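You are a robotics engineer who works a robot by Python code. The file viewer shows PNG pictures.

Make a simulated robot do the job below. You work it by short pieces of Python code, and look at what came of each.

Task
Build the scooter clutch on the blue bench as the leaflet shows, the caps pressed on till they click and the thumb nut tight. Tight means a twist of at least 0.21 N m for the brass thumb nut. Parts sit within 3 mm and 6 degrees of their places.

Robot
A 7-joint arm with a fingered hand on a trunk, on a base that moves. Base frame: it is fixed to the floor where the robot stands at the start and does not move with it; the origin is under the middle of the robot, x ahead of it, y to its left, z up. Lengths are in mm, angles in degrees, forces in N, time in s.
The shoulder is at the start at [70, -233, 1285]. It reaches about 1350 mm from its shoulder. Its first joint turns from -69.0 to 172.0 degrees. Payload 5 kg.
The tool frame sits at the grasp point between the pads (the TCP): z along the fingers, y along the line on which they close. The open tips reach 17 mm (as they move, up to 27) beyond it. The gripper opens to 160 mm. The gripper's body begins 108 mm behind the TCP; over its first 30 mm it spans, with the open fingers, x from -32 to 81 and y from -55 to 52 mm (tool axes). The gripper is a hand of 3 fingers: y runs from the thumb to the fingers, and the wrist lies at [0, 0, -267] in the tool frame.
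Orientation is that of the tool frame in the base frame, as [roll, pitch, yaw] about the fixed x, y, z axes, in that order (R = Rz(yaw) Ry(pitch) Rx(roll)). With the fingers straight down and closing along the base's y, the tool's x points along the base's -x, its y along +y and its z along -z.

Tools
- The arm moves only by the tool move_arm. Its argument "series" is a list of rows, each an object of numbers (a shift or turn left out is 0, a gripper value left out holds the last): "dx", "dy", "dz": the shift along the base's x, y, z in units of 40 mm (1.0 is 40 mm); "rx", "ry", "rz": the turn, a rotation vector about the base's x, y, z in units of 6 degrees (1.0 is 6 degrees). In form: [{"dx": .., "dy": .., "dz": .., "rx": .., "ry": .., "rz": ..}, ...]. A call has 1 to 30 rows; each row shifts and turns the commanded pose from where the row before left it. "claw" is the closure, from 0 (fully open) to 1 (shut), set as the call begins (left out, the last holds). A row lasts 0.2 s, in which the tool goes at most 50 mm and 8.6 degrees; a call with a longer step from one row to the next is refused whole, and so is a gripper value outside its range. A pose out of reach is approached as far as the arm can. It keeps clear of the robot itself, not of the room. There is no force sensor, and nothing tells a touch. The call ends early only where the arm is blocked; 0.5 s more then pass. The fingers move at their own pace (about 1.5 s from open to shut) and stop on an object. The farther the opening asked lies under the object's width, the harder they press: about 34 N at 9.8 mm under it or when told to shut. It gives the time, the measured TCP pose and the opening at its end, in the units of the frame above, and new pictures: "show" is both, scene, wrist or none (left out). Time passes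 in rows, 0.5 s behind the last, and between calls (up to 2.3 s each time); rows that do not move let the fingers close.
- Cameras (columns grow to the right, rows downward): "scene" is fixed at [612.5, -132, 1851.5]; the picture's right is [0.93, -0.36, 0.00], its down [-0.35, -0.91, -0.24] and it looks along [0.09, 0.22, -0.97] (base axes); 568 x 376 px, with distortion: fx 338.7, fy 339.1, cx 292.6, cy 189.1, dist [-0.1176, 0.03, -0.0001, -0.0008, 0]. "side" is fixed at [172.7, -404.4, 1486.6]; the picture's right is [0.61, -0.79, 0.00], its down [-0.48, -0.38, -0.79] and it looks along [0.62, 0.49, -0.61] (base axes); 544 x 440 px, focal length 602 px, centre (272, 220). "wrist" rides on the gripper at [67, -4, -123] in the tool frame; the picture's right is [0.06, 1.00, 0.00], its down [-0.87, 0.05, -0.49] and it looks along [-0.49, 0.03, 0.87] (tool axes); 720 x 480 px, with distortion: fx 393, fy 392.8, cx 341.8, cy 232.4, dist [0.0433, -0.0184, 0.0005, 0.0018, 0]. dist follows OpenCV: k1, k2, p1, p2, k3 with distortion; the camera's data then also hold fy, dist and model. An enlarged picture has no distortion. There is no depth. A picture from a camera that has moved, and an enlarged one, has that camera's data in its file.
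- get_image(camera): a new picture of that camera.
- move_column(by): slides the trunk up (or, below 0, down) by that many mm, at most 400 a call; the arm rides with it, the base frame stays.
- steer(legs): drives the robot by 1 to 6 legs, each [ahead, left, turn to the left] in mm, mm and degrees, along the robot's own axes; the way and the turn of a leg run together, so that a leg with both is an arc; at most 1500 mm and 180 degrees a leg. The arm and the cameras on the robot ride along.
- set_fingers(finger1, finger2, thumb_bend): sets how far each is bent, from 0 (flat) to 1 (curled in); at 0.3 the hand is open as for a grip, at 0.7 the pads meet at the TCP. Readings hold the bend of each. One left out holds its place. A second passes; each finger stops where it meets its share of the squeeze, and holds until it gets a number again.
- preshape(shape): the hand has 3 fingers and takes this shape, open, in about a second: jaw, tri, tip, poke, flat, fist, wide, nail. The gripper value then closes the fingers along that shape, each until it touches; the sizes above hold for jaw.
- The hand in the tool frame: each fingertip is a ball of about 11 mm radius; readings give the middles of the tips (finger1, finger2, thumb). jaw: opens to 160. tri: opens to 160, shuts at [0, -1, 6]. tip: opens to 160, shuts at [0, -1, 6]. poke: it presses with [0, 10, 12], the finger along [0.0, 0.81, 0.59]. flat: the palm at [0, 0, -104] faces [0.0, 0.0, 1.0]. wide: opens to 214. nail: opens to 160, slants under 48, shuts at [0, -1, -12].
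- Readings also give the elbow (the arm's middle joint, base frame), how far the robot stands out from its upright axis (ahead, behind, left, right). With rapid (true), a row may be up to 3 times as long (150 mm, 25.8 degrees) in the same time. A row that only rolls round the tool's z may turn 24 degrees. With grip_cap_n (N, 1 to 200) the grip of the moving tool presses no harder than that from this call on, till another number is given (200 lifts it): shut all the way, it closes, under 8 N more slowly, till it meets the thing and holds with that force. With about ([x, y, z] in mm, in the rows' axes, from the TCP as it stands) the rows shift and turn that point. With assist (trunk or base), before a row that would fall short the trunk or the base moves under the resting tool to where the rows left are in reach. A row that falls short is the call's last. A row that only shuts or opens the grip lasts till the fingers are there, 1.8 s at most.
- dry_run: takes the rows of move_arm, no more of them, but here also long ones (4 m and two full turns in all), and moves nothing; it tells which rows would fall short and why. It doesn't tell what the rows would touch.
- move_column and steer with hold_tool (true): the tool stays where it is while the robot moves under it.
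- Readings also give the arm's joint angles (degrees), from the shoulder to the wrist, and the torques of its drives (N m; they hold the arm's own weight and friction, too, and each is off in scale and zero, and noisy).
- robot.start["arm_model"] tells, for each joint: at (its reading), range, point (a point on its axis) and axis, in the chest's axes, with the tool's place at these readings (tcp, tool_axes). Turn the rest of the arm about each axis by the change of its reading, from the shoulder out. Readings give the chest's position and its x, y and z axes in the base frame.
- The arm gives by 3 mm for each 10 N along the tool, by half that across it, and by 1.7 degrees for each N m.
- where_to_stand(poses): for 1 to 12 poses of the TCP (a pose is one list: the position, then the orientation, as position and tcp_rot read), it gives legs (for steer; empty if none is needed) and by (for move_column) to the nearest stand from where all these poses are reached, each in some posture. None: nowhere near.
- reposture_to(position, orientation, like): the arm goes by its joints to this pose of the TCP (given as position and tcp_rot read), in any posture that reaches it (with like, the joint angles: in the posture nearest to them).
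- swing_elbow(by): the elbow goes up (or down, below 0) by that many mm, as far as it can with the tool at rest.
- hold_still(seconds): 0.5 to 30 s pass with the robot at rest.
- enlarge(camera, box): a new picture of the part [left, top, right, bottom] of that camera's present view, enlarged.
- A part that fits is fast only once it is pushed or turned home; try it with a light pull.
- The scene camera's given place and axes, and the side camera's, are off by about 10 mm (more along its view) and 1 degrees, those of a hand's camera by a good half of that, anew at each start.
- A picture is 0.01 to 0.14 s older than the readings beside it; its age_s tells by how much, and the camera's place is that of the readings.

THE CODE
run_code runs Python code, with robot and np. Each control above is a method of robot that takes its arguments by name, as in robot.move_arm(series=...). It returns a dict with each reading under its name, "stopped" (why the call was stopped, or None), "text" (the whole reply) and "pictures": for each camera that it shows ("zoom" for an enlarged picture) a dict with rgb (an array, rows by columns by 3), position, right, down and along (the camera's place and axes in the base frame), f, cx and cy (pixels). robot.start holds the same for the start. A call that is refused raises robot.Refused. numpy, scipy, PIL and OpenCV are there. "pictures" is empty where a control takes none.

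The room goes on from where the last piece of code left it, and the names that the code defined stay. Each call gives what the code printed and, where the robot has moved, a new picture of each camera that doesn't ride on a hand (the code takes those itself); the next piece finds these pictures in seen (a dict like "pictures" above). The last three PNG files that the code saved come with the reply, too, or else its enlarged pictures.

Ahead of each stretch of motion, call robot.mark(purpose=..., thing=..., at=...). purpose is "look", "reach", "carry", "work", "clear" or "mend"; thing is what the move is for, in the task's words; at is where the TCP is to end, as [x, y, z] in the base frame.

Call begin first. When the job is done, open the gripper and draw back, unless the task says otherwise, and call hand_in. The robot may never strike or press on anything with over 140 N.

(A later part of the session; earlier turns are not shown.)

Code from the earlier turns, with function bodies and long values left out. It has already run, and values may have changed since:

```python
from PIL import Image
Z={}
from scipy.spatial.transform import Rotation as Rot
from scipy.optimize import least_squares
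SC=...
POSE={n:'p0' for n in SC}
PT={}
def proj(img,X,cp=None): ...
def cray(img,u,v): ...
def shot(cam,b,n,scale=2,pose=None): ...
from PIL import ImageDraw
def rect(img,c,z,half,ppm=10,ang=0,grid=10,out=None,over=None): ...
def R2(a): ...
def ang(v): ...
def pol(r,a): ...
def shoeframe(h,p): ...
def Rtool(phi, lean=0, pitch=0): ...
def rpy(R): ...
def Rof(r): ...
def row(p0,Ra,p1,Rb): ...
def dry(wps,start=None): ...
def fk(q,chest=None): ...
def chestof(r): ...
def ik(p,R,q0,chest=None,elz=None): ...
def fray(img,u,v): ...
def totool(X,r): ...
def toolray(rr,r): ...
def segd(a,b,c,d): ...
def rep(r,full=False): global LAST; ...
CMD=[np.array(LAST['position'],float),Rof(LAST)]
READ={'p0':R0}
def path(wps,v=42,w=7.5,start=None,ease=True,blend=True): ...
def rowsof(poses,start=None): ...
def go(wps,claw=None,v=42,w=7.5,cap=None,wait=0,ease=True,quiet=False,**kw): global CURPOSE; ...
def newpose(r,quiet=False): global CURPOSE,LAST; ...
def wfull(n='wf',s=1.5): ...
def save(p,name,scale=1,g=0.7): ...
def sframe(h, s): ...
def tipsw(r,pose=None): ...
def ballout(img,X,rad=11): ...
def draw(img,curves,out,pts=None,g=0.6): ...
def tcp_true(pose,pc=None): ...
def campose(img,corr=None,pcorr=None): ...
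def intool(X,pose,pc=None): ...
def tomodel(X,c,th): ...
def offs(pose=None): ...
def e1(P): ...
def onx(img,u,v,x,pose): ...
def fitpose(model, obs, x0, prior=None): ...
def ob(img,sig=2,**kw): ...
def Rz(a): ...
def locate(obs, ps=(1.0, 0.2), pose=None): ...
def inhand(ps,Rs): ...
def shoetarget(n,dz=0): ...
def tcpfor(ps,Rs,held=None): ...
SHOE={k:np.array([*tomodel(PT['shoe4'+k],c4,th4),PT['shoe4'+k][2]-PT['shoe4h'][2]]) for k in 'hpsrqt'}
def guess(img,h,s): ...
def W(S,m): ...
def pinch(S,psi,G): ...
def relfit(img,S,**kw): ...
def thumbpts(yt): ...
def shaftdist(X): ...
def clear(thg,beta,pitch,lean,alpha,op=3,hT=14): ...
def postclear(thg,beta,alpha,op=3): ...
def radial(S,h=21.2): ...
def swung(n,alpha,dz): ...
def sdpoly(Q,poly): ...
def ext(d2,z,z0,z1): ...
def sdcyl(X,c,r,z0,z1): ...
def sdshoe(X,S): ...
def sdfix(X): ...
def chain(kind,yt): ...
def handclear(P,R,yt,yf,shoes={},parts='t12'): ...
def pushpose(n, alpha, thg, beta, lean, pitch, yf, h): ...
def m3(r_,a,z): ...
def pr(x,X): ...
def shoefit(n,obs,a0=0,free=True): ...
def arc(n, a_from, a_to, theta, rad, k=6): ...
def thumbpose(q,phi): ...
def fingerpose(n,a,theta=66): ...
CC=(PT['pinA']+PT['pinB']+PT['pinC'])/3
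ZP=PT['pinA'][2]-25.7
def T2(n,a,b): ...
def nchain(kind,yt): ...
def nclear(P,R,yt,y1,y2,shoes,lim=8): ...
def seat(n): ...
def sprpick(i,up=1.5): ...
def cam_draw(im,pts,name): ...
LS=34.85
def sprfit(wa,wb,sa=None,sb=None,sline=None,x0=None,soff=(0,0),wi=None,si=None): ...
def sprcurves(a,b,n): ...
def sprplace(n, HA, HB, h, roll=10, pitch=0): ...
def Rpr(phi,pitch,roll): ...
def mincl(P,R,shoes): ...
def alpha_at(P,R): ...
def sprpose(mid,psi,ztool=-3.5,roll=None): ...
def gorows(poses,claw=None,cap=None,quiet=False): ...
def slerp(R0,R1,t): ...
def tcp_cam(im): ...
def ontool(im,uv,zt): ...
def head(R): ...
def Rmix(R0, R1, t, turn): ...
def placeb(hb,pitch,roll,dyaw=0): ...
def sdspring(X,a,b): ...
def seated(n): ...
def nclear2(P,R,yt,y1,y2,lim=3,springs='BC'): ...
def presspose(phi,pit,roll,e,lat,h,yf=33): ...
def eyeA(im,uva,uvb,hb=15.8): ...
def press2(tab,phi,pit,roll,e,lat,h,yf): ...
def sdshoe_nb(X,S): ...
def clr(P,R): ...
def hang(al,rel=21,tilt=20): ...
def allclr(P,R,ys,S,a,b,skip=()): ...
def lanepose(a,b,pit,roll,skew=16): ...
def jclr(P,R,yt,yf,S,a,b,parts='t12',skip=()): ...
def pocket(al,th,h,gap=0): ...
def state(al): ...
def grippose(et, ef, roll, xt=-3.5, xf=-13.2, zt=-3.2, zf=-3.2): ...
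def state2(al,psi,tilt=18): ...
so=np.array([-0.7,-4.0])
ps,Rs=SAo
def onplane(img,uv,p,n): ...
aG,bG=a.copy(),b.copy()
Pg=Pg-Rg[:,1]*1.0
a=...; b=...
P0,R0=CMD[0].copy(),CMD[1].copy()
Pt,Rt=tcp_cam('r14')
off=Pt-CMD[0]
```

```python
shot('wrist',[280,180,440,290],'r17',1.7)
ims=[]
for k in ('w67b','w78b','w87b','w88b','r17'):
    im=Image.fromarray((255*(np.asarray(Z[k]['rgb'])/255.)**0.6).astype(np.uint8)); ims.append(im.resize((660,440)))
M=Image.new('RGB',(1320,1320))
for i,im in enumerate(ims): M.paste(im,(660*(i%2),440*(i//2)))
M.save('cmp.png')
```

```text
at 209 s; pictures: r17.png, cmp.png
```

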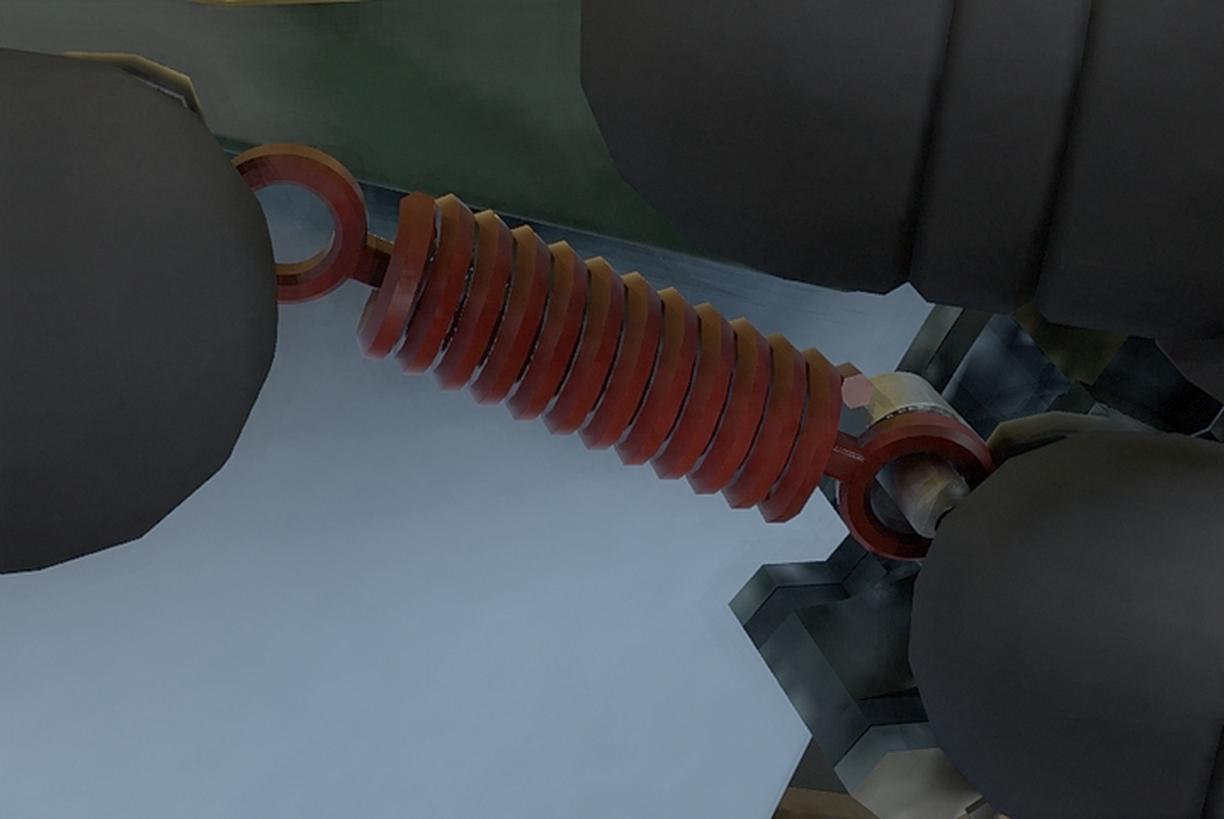

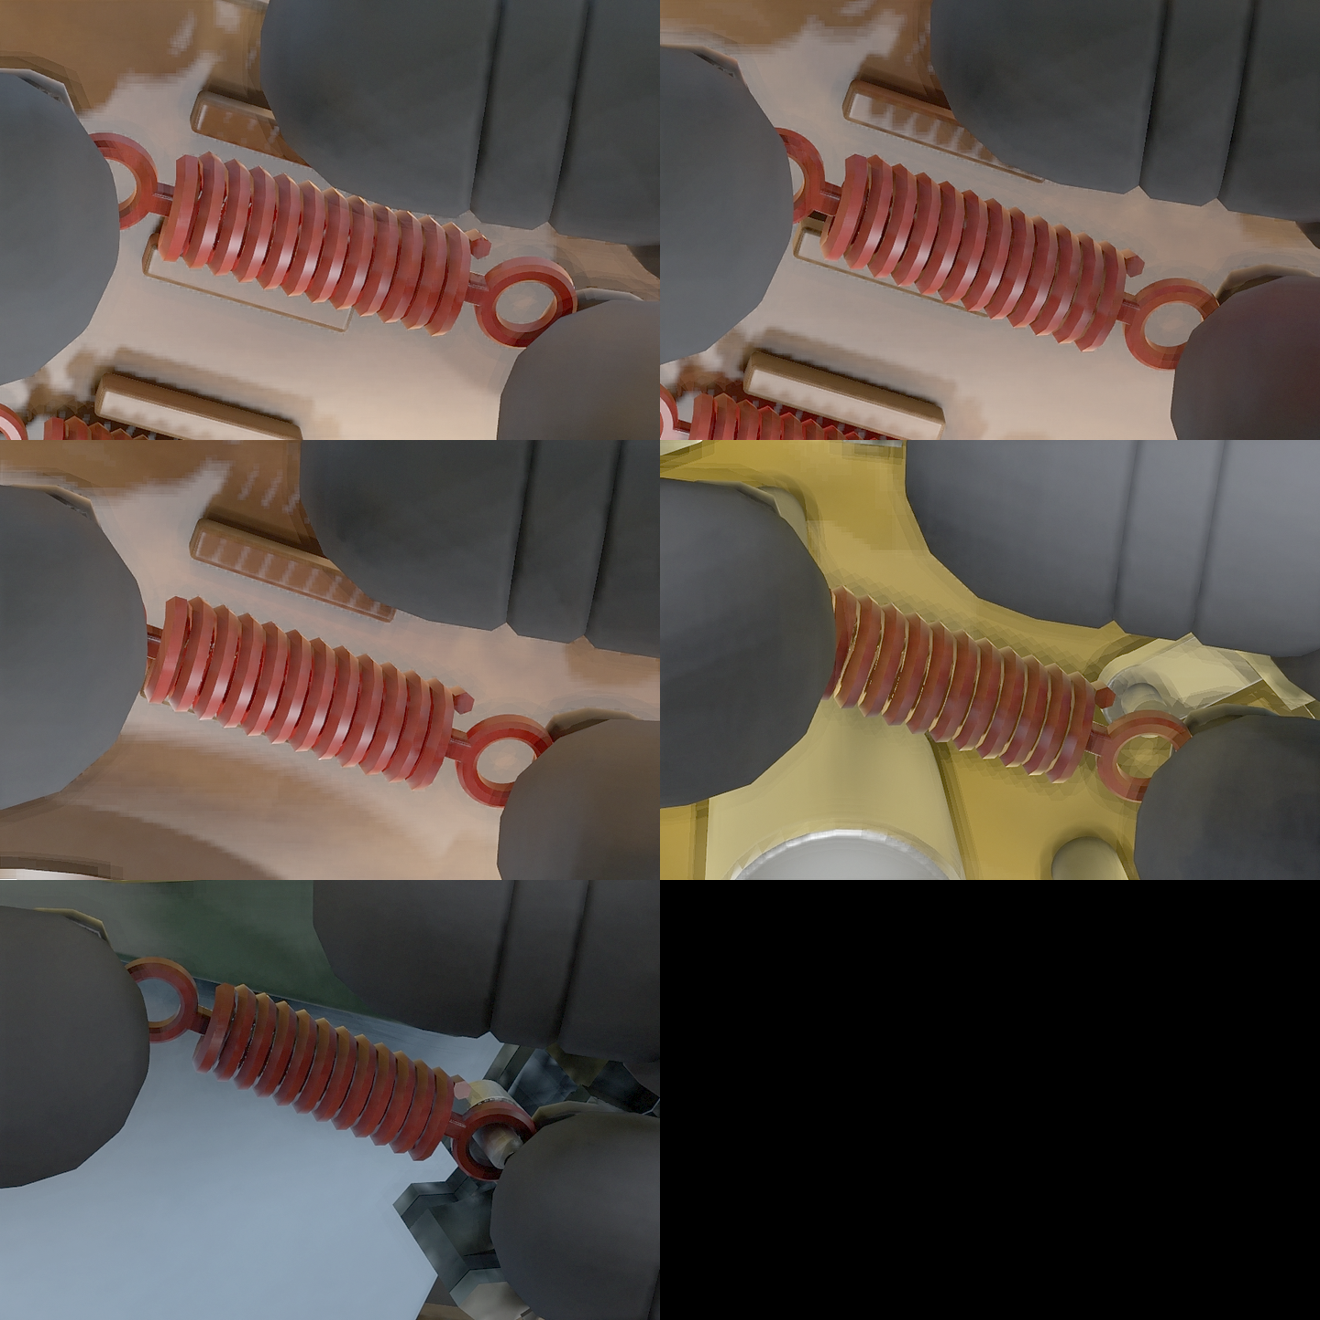

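```python
robot.mark(purpose='mend',thing='spring',at=[float(x) for x in Pt+[0,0,14]])
P0,R0=CMD[0].copy(),CMD[1].copy(); bc=b-off
u_=np.array([*pol(1,ang(Rt@np.array([-12.7,32,0.4]))),0]); v_=np.array([-u_[1],u_[0],0])
def untilt(deg,up):
    Q=Rot.from_rotvec(v_*np.radians(deg)).as_matrix(); return bc+Q@(P0-bc)+np.array([-0.02,0.06,1])*up,Q@R0
print(rpy(untilt(8,0)[1]),untilt(8,1.5)[0]-P0)
gorows([untilt(2,0.4),untilt(5,0.9),untilt(8,1.5)])
shot('wrist',[280,180,440,290],'r18',1.7); shot('side',[140,210,220,275],'r19',2)
```

```text
[168.57  -2.73 -77.14] [ 1.06 -0.09  4.29]
t 210.1 pos [663.4, 193.3, 843.4] rot [168.7, -2.3, -77.2] gap 14.9 stopped None
 q [95.4, 21.1, -121.7, 116.3, -64.0, 2.9, -2.9] tau [48.6, -1.22, 15.16, -3.75, -0.15, 0.58, -0.02]
 tips [[15.9, 5.6, -12.6], [-15.2, 22.4, -11.6], [0.8, -22.0, -13.6]] bend [0.76, 0.69, 0.55] elbow [770.7, -143.5, 1410.6]
  p115 read-cmd [-0.99  0.57 -1.13] [ 0.45 -0.03 -0.05]
at 210 s; pictures: scene, side, r18.png, r19.png
```

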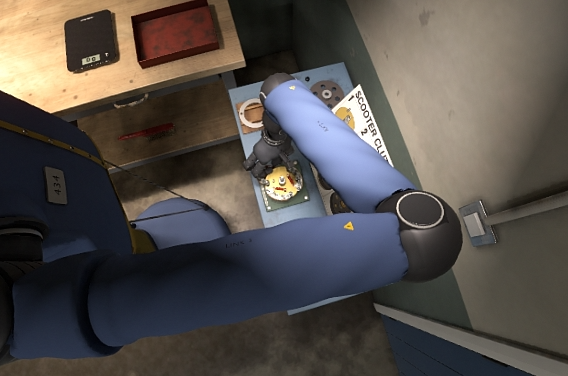

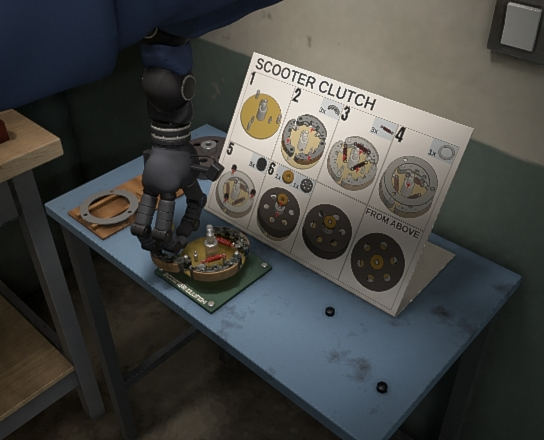

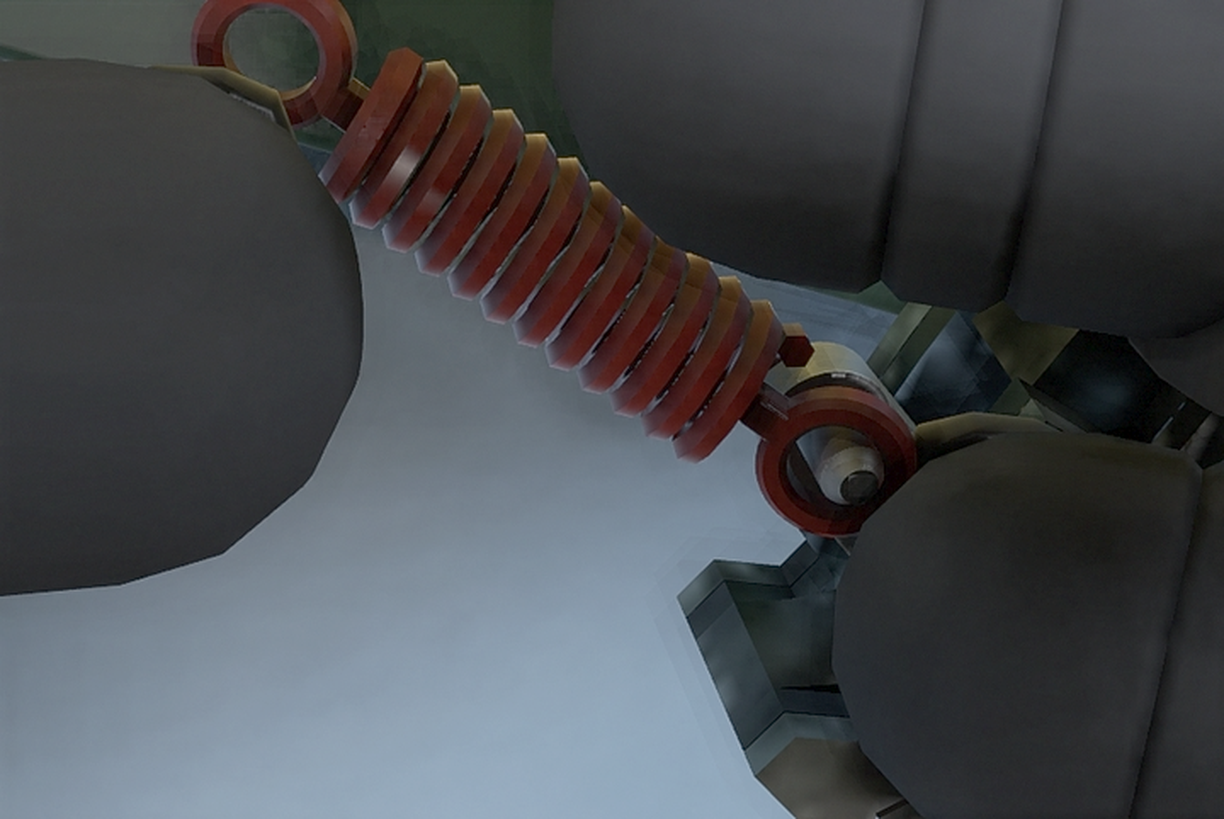

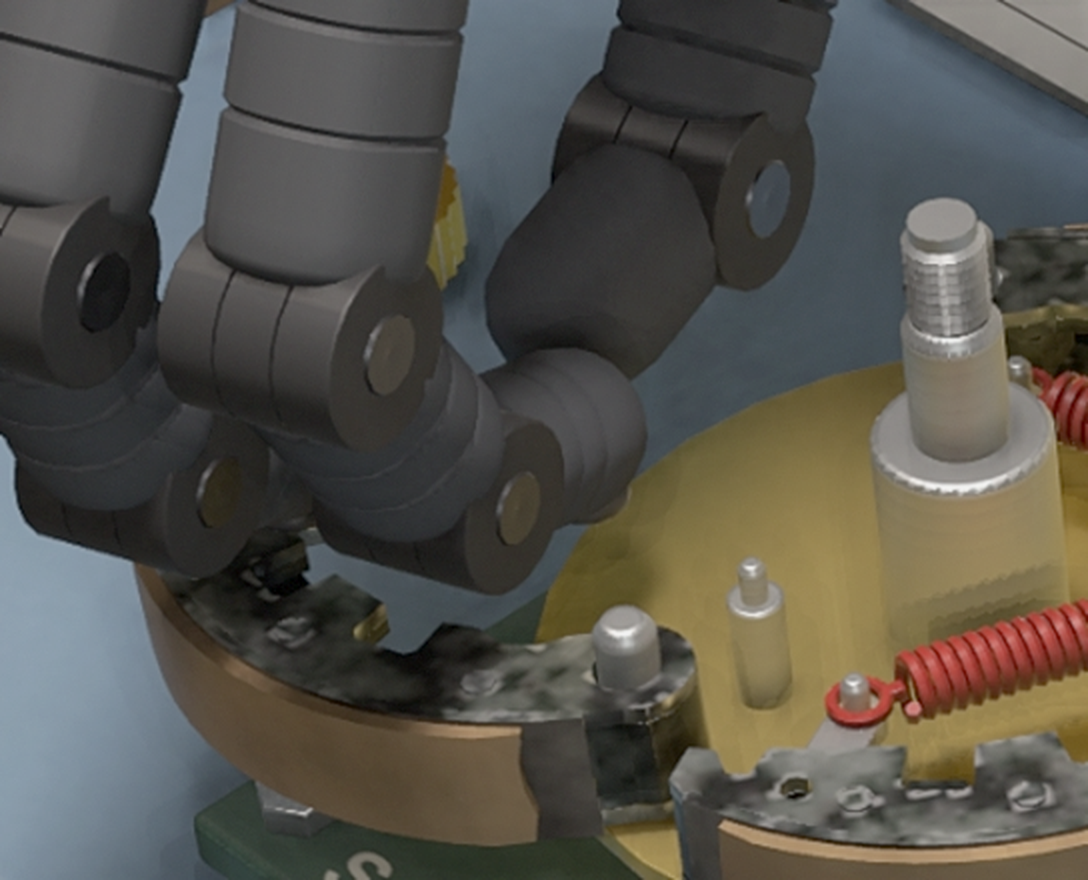

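```python
r=robot.get_image(camera='wrist'); print(r['text'][:900])
shot('wrist',[260,140,460,310],'r20',1.7); shot('side',[140,210,220,275],'r21',2)
```

```text
taken
at 210 s; pictures: r20.png, r21.png
```

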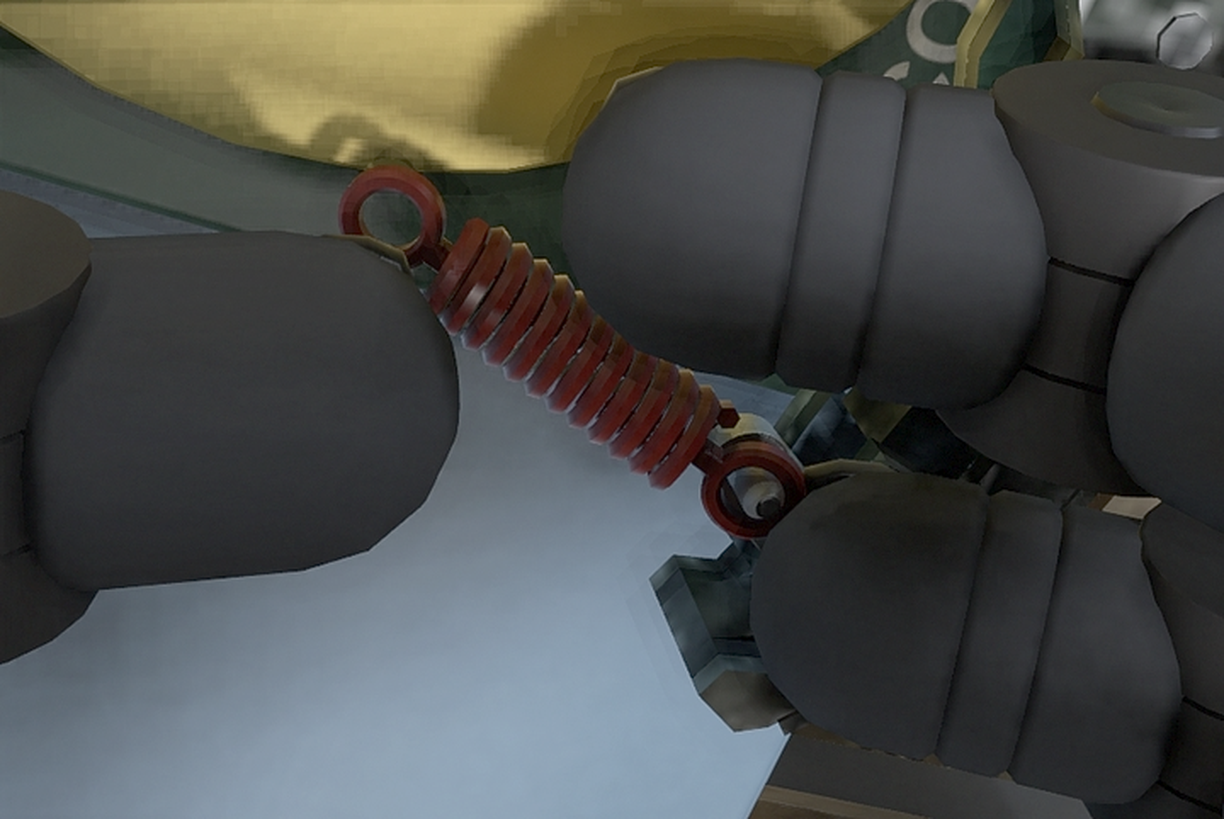

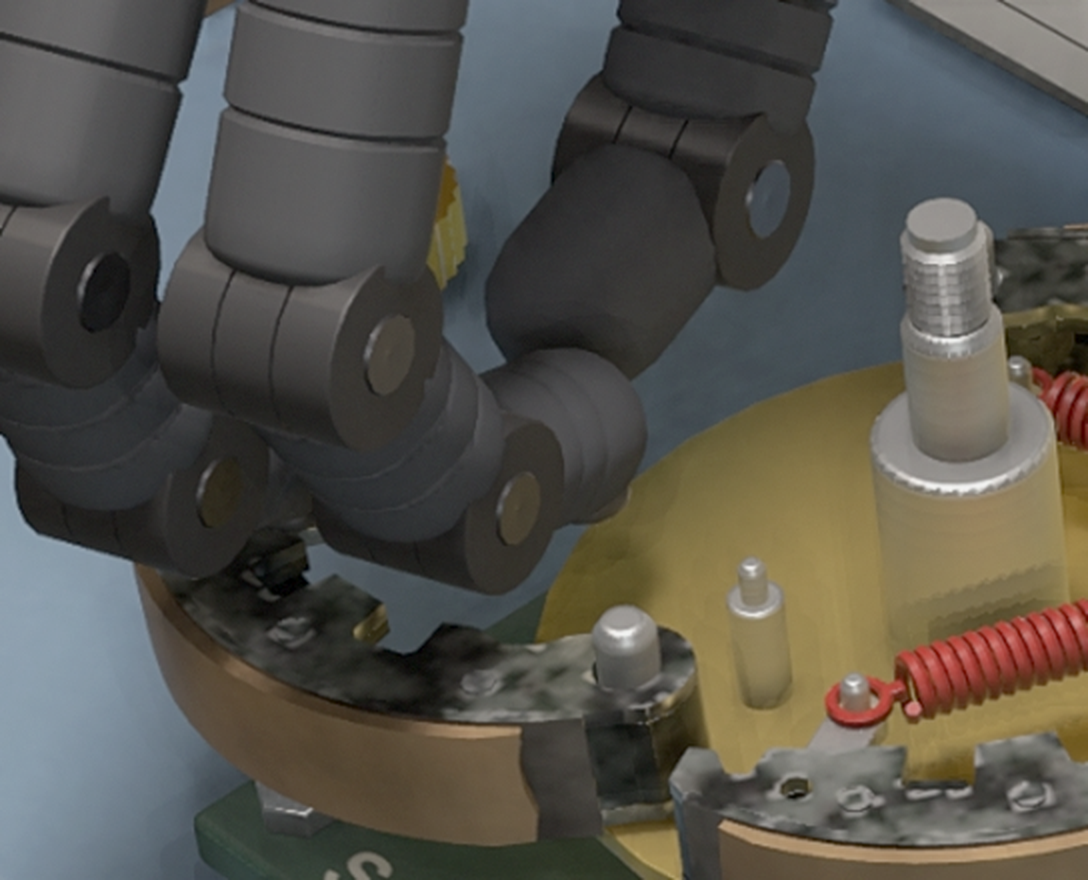

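```python
r=robot.hold_still(seconds=2.5); newpose(r)
shot('wrist',[280,160,440,270],'r22',1.7); shot('wrist',[200,60,530,330],'r23',1.7)
```

```text
t 212.7 pos [664.7, 193.3, 844.7] rot [168.7, -2.2, -77.2] gap 3.9 stopped None
 q [95.4, 21.1, -121.7, 116.3, -64.0, 3.0, -3.0] tau [47.73, -1.71, 14.94, -4.1, 0.39, 0.15, 0.13]
 tips [[15.2, 1.1, -11.9], [-14.6, 18.9, -12.4], [-0.4, -15.2, -14.2]] bend [0.78, 0.71, 0.59] elbow [771.5, -143.7, 1411.6]
  p116 read-cmd [0.31 0.57 0.17] [ 0.55 -0.01 -0.05]
at 213 s; pictures: scene, side, r22.png, r23.png
```

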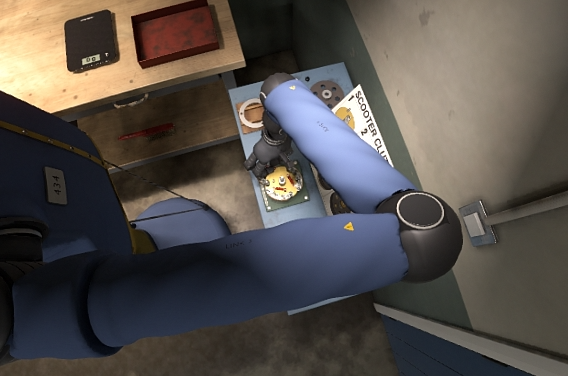

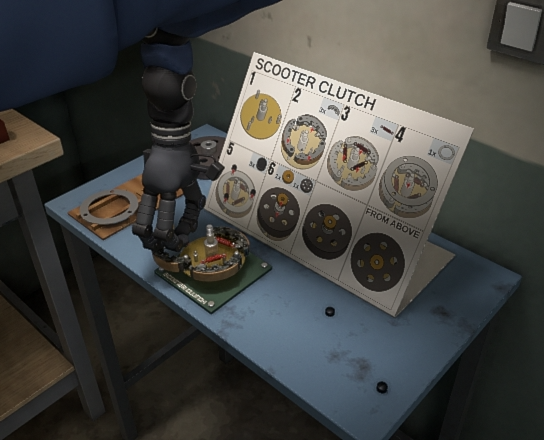

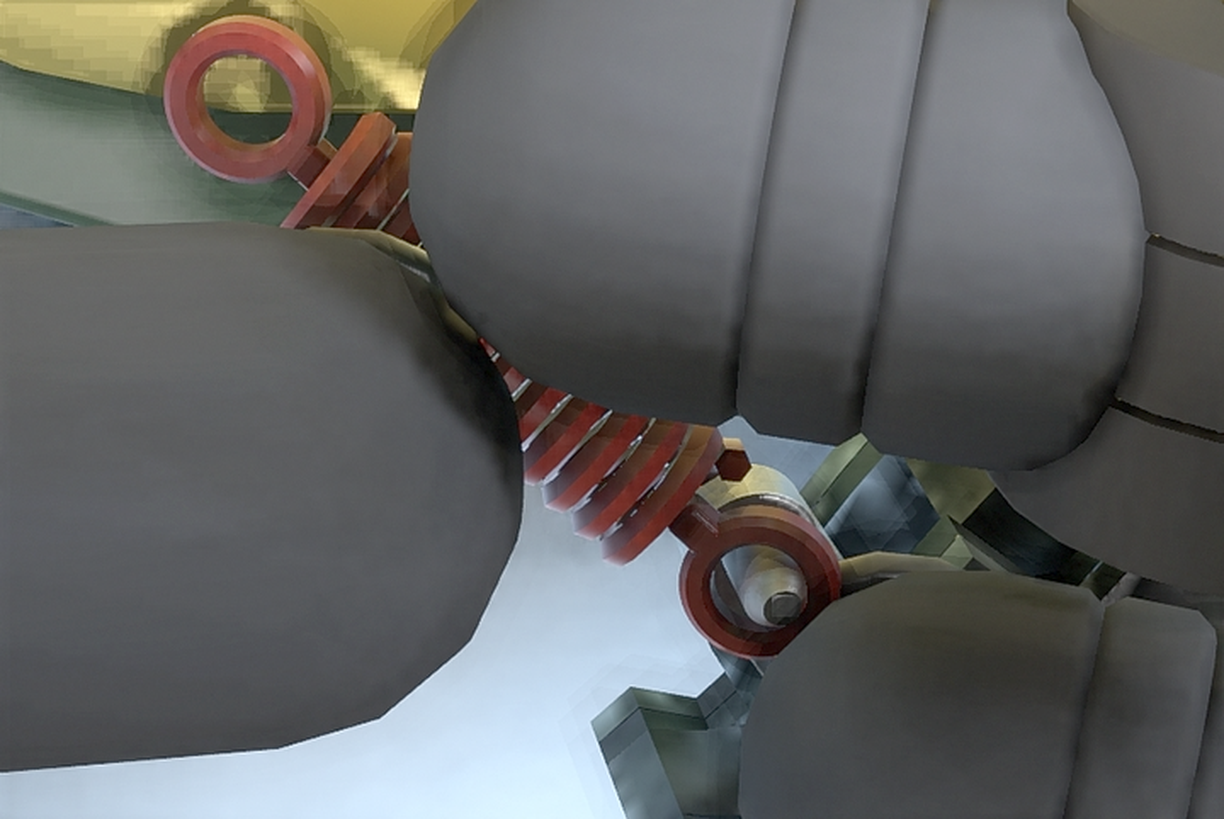

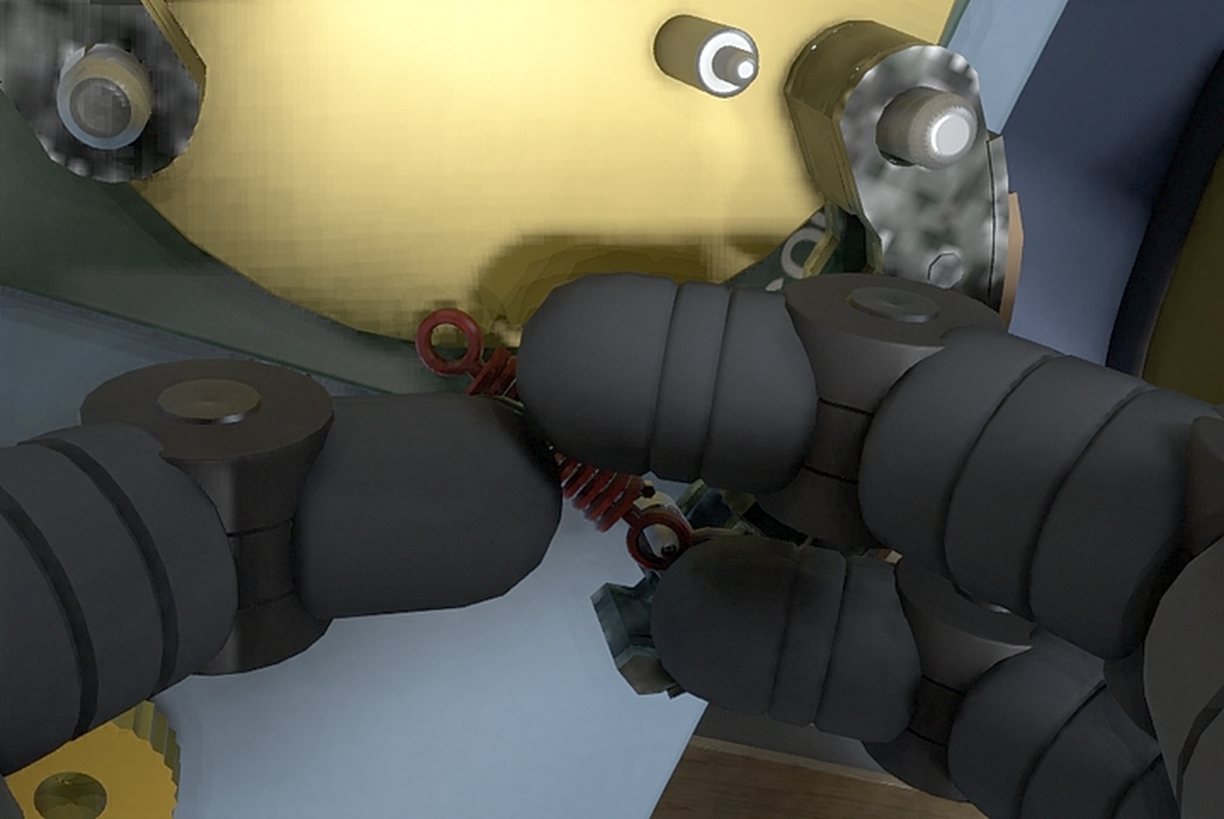

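```python
P12,R12=tcp_cam('r12')
def crop(img,box,curves,out,k=5,g=0.6,so=(0,0)):
    p=Z[img]; s=SC[img]
    im=Image.fromarray((255*(np.asarray(p['rgb'])/255.)**g).astype(np.uint8)); im=im.resize((int(im.width*s),int(im.height*s)),Image.LANCZOS).crop(box)
    im=im.resize((im.width*k,im.height*k),Image.LANCZOS); d=ImageDraw.Draw(im)
    for c,col in curves:
        uv=(proj(img,c)+so-np.array(box[:2]))*k; d.line([tuple(q) for q in uv],fill=col,width=1)
    im.save(out)
T=lambda X: P12+np.array(X,float)@R12.T
o_,_=cray('r13',600,350); c=T([0,-32.7,-13.2]); n=(c-o_)/np.linalg.norm(c-o_); e1=np.cross(n,[0,0,1]); e1/=np.linalg.norm(e1); e2=np.cross(n,e1); t=np.linspace(0,2*np.pi,60)[:,None]
cv=[(T([[-6,-26.4,z],[6,-26.4,z]]),col) for z,col in ((0,(255,255,0)),(-2,(0,255,0)),(-4,(0,255,255)))]+[(c+11.5*(e1*np.cos(t)+e2*np.sin(t)),(255,0,255))]+[(x,(0,255,0)) for x in sprcurves(a,b,np.array([0,0,1.]))]
crop('r13',(450,260,700,470),cv,'c13.png',so=so)
shot('side',[140,210,220,275],'r24',2)
```

```text
at 213 s; pictures: c13.png, r24.png
```

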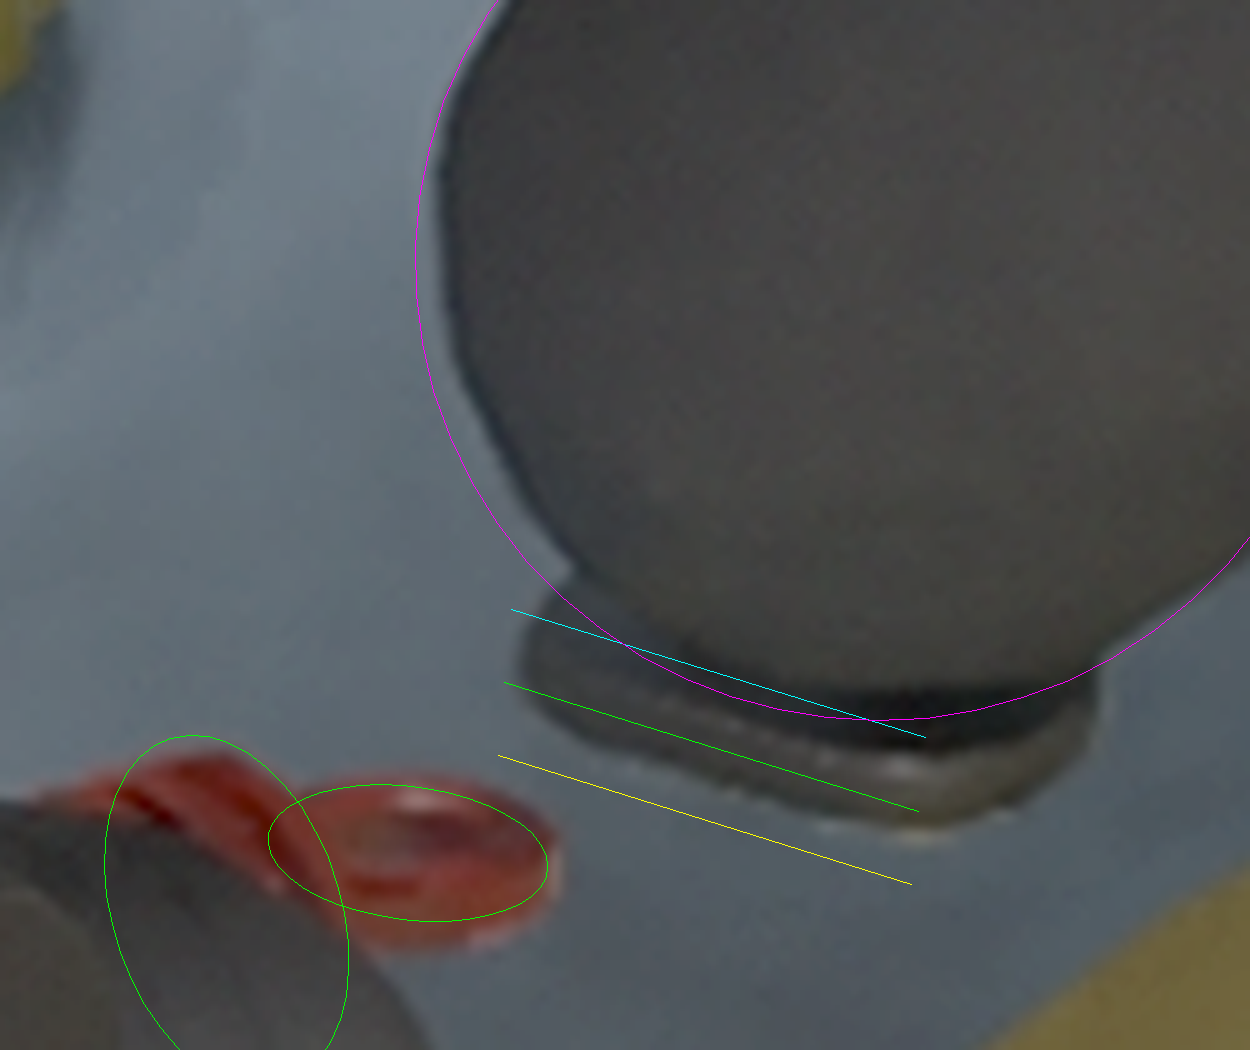

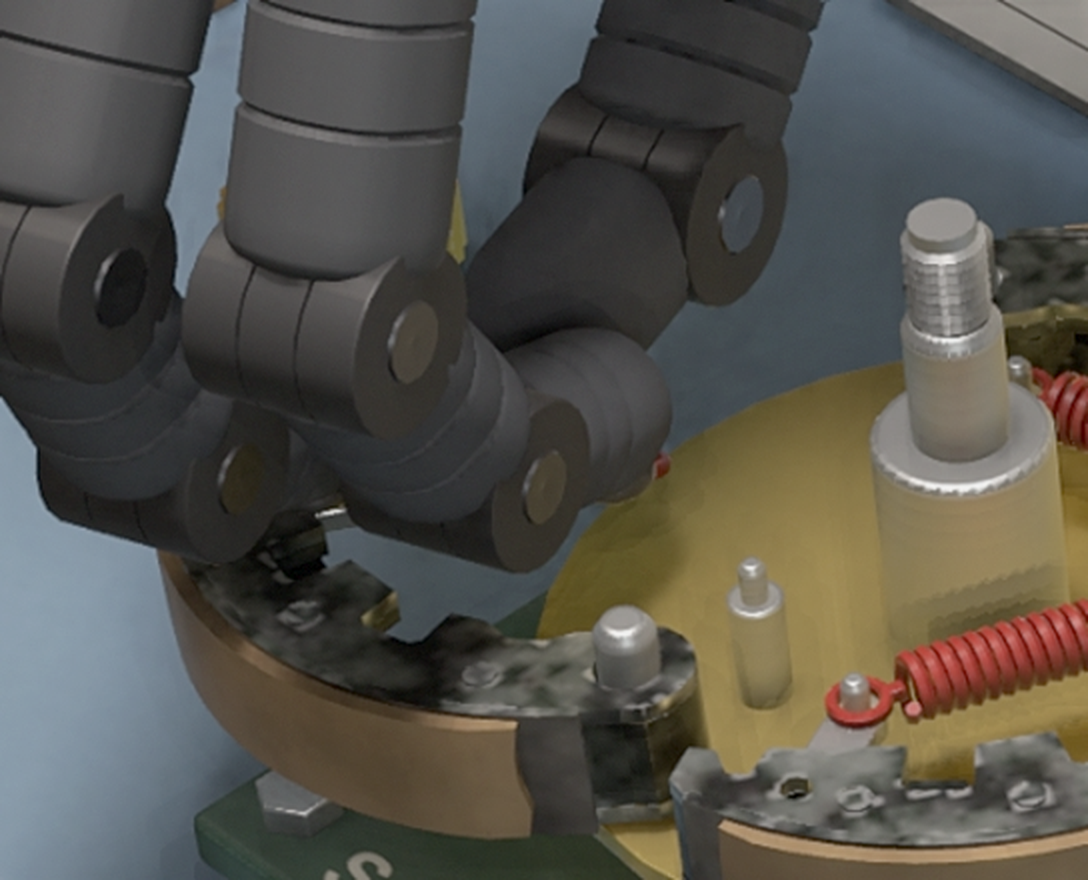

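```python
locate(ob('r23',2,pinC=(101,106),postA=(745,68),pinA=(952,132)),ps=(1.5,0.2))
Pt,Rt=tcp_cam('r23'); off=Pt-CMD[0]; print('off',off)
o=ob('r23',2,q=(944,269),p=(668,549))+[('r24',k,u-so[0],v-so[1],3) for k,(u,v) in dict(r=(303,614),q=(483,673)).items()]
SAo=fitpose(SHOE,o,(ps,Rs),prior=[10,10,1,1.5,1.5,15]); ps2,Rs2=SAo
print('alpha',(ang(Rs2[:,0])-ang(PT['pinA']-CC)+180)%360-180,'hole',ps2+Rs2@SHOE['h']-[0,0,ZP],'tab pin top',ps2+Rs2@SHOE['p']-[0,0,ZP],rpy(Rs2))
tp=ps2+Rs2@SHOE['p']
def f(x):
    a_,b_=x[:3],x[3:]; u=(b_-a_)/LS
    pr=proj('r24',a_)+so
    return np.r_[(np.linalg.norm(a_-b_)-LS)/.1,(proj('r22',a_)-[247,99])/4,(proj('r22',b_)-[760,580])/4,(b_[2]-tp[2]+3)/0.7,(pr-[642,466])/[5,8]]
s=least_squares(f,np.r_[680,185,ZP+4,652,201,ZP+14]); a,b=s.x[:3],s.x[3:]; print(s.fun)
print(a-[0,0,ZP],b-[0,0,ZP],ang(b-a),np.degrees(np.arcsin((b-a)[2]/LS)),'r of a',np.linalg.norm((a-CC)[:2]))
print('in tool',Rt.T@(a-Pt),Rt.T@(b-Pt))
draw('r22',sprcurves(a,b,np.array([0,0,1.])),'r22d.png')
```

```text
locate [ 1.33  0.26 -0.2  -0.   -0.    0.05] res [-0.03  0.16 -0.04 -0.32 -0.03  0.13]
true-cmd (array([ 1.64,  0.83, -0.02]), array([ 0.54, -0.01, -0.01]))
off [-0.09  0.36  0.23]
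fit rms 0.4 max 0.8 dx [ 5.4  -4.57  0.11 -0.32  0.1  -8.34] sd [0.18 0.47 0.72 0.83 0.98 0.61]
alpha 60.78061404911449 hole [643.43 147.85  18.26] tab pin top [652.23 201.02  17.36] [   3.58   -2.02 -136.13]
[ 0.09  0.01 -0.26 -0.14 -0.15  0.19 -1.2  -0.68]
[681.74 185.48   3.85] [652.47 201.12  14.5 ] 151.88829585877517 17.786992622174967 r of a 52.23386846709107
in tool [ 11.03 -16.46   4.17] [-10.3   10.37  -2.17]
at 213 s; pictures: r22d.png
```

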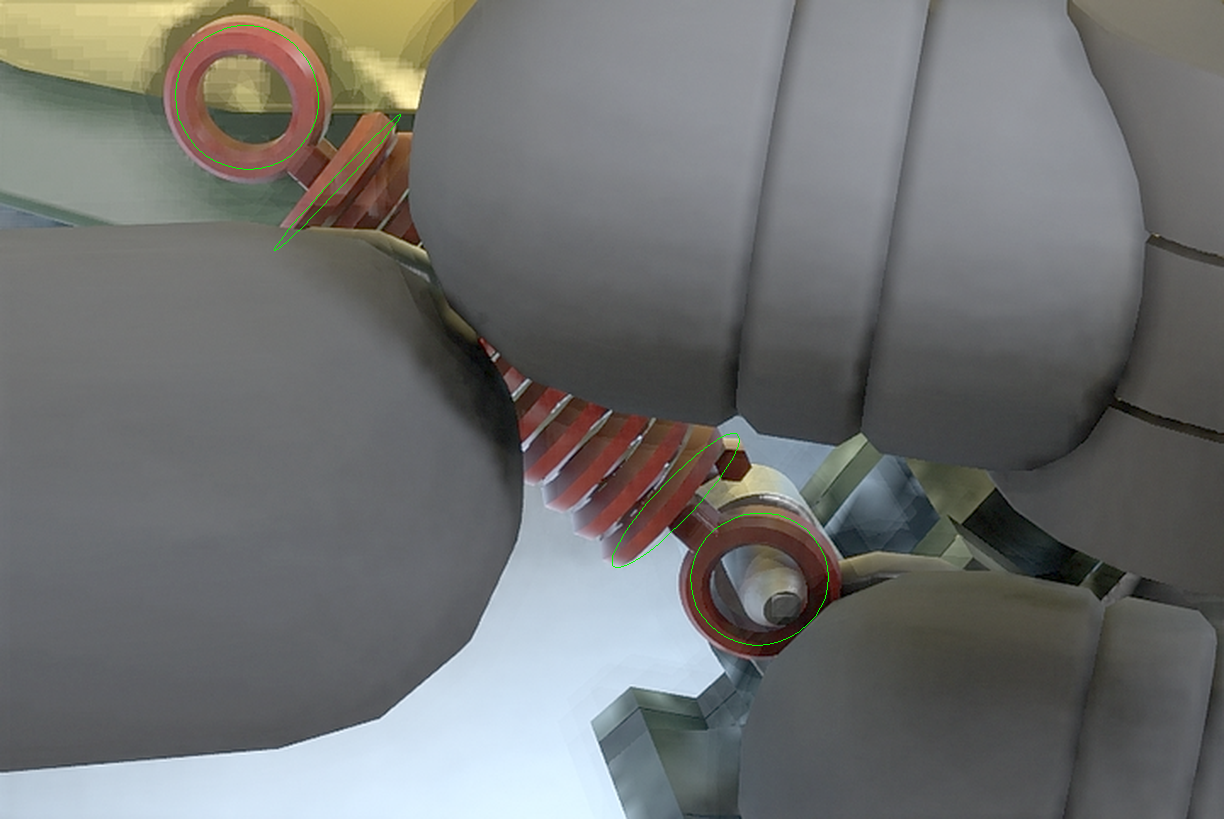

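```python
P0,R0=CMD[0].copy(),CMD[1].copy(); bc=b-off; S=swung('A',60.8,-3.0)
def rotb(d,P=P0,R=R0): return bc+Rz(d)@(P-bc),Rz(d)@R
for d in (0,11,22,34):
    P,R=rotb(d); print(d,P,allclr(P+off,R,(-15.2,1.1,18.9),S,None,None))
for psi in (180,186):
    d=np.array([*pol(np.cos(np.radians(17.8)),psi),np.sin(np.radians(17.8))]); a_=b-d*LS
    P,R=grippose(a_,b,5,xt=-3,xf=-13.3,zt=-6.5,zf=-3.5); print(psi,rpy(R),allclr(P,R,(-32,30.5,30.5),S,a_,b),allclr(P,R,(-26,6,27),S,None,None))
```

```text
0 [664.39 192.73 844.53] {'2A': -1.1, 'tplate': 9.9, '1plate': 10.4, '1A': 10.4}
11 [665.7  195.13 844.53] {'2A': -1.2, '1plate': 10.6, '1pin': 10.9, 'tplate': 11.5}
22 [666.53 197.74 844.53] {'2A': -2.1, '1plate': 10.8, '1A': 13.5, 'tplate': 14.4}
34 [666.85 200.71 844.53] {'2A': -2.5, '1plate': 11.3, '1A': 13.8, '1post': 16.0}
180 [156.82   2.02 -72.59] {'2A': -0.2, 'tsA': 1.0, '2sA': 3.6, 'tplate': 5.7} {'2A': -0.7, '1plate': 3.8, 'tplate': 3.9, '1pin': 8.8}
186 [156.82   2.02 -66.59] {'2A': -0.2, 'tsA': 1.0, '2sA': 3.6, '1pin': 6.7} {'2A': -1.0, '1plate': 3.8, 'tplate': 8.2, '1pin': 11.4}
at 213 s; pictures: none, as the robot has not moved
```

```python
robot.mark(purpose='mend',thing='spring',at=[float(x) for x in rotb(33)[0]])
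gorows([rotb(d) for d in (2,6,11,16,21,26,30,33)],cap=1)
shot('wrist',[200,60,530,330],'r25',1.7); shot('side',[140,210,220,275],'r26',2)
```

```text
t 214.8 pos [665.8, 200.0, 844.3] rot [168.6, -2.4, -44.0] gap 3.4 stopped None
 q [97.6, 15.0, -124.8, 116.2, -65.1, 1.3, -30.8] tau [47.1, -1.29, 14.65, -5.07, 0.27, 0.0, 0.1]
 tips [[15.0, 2.1, -12.0], [-14.9, 18.3, -11.8], [0.2, -15.6, -13.6]] bend [0.77, 0.72, 0.59] elbow [779.4, -84.6, 1433.2]
  p117 read-cmd [-1.05 -0.46 -0.23] [0.25 0.22 0.14]
at 215 s; pictures: scene, side, r25.png, r26.png
```

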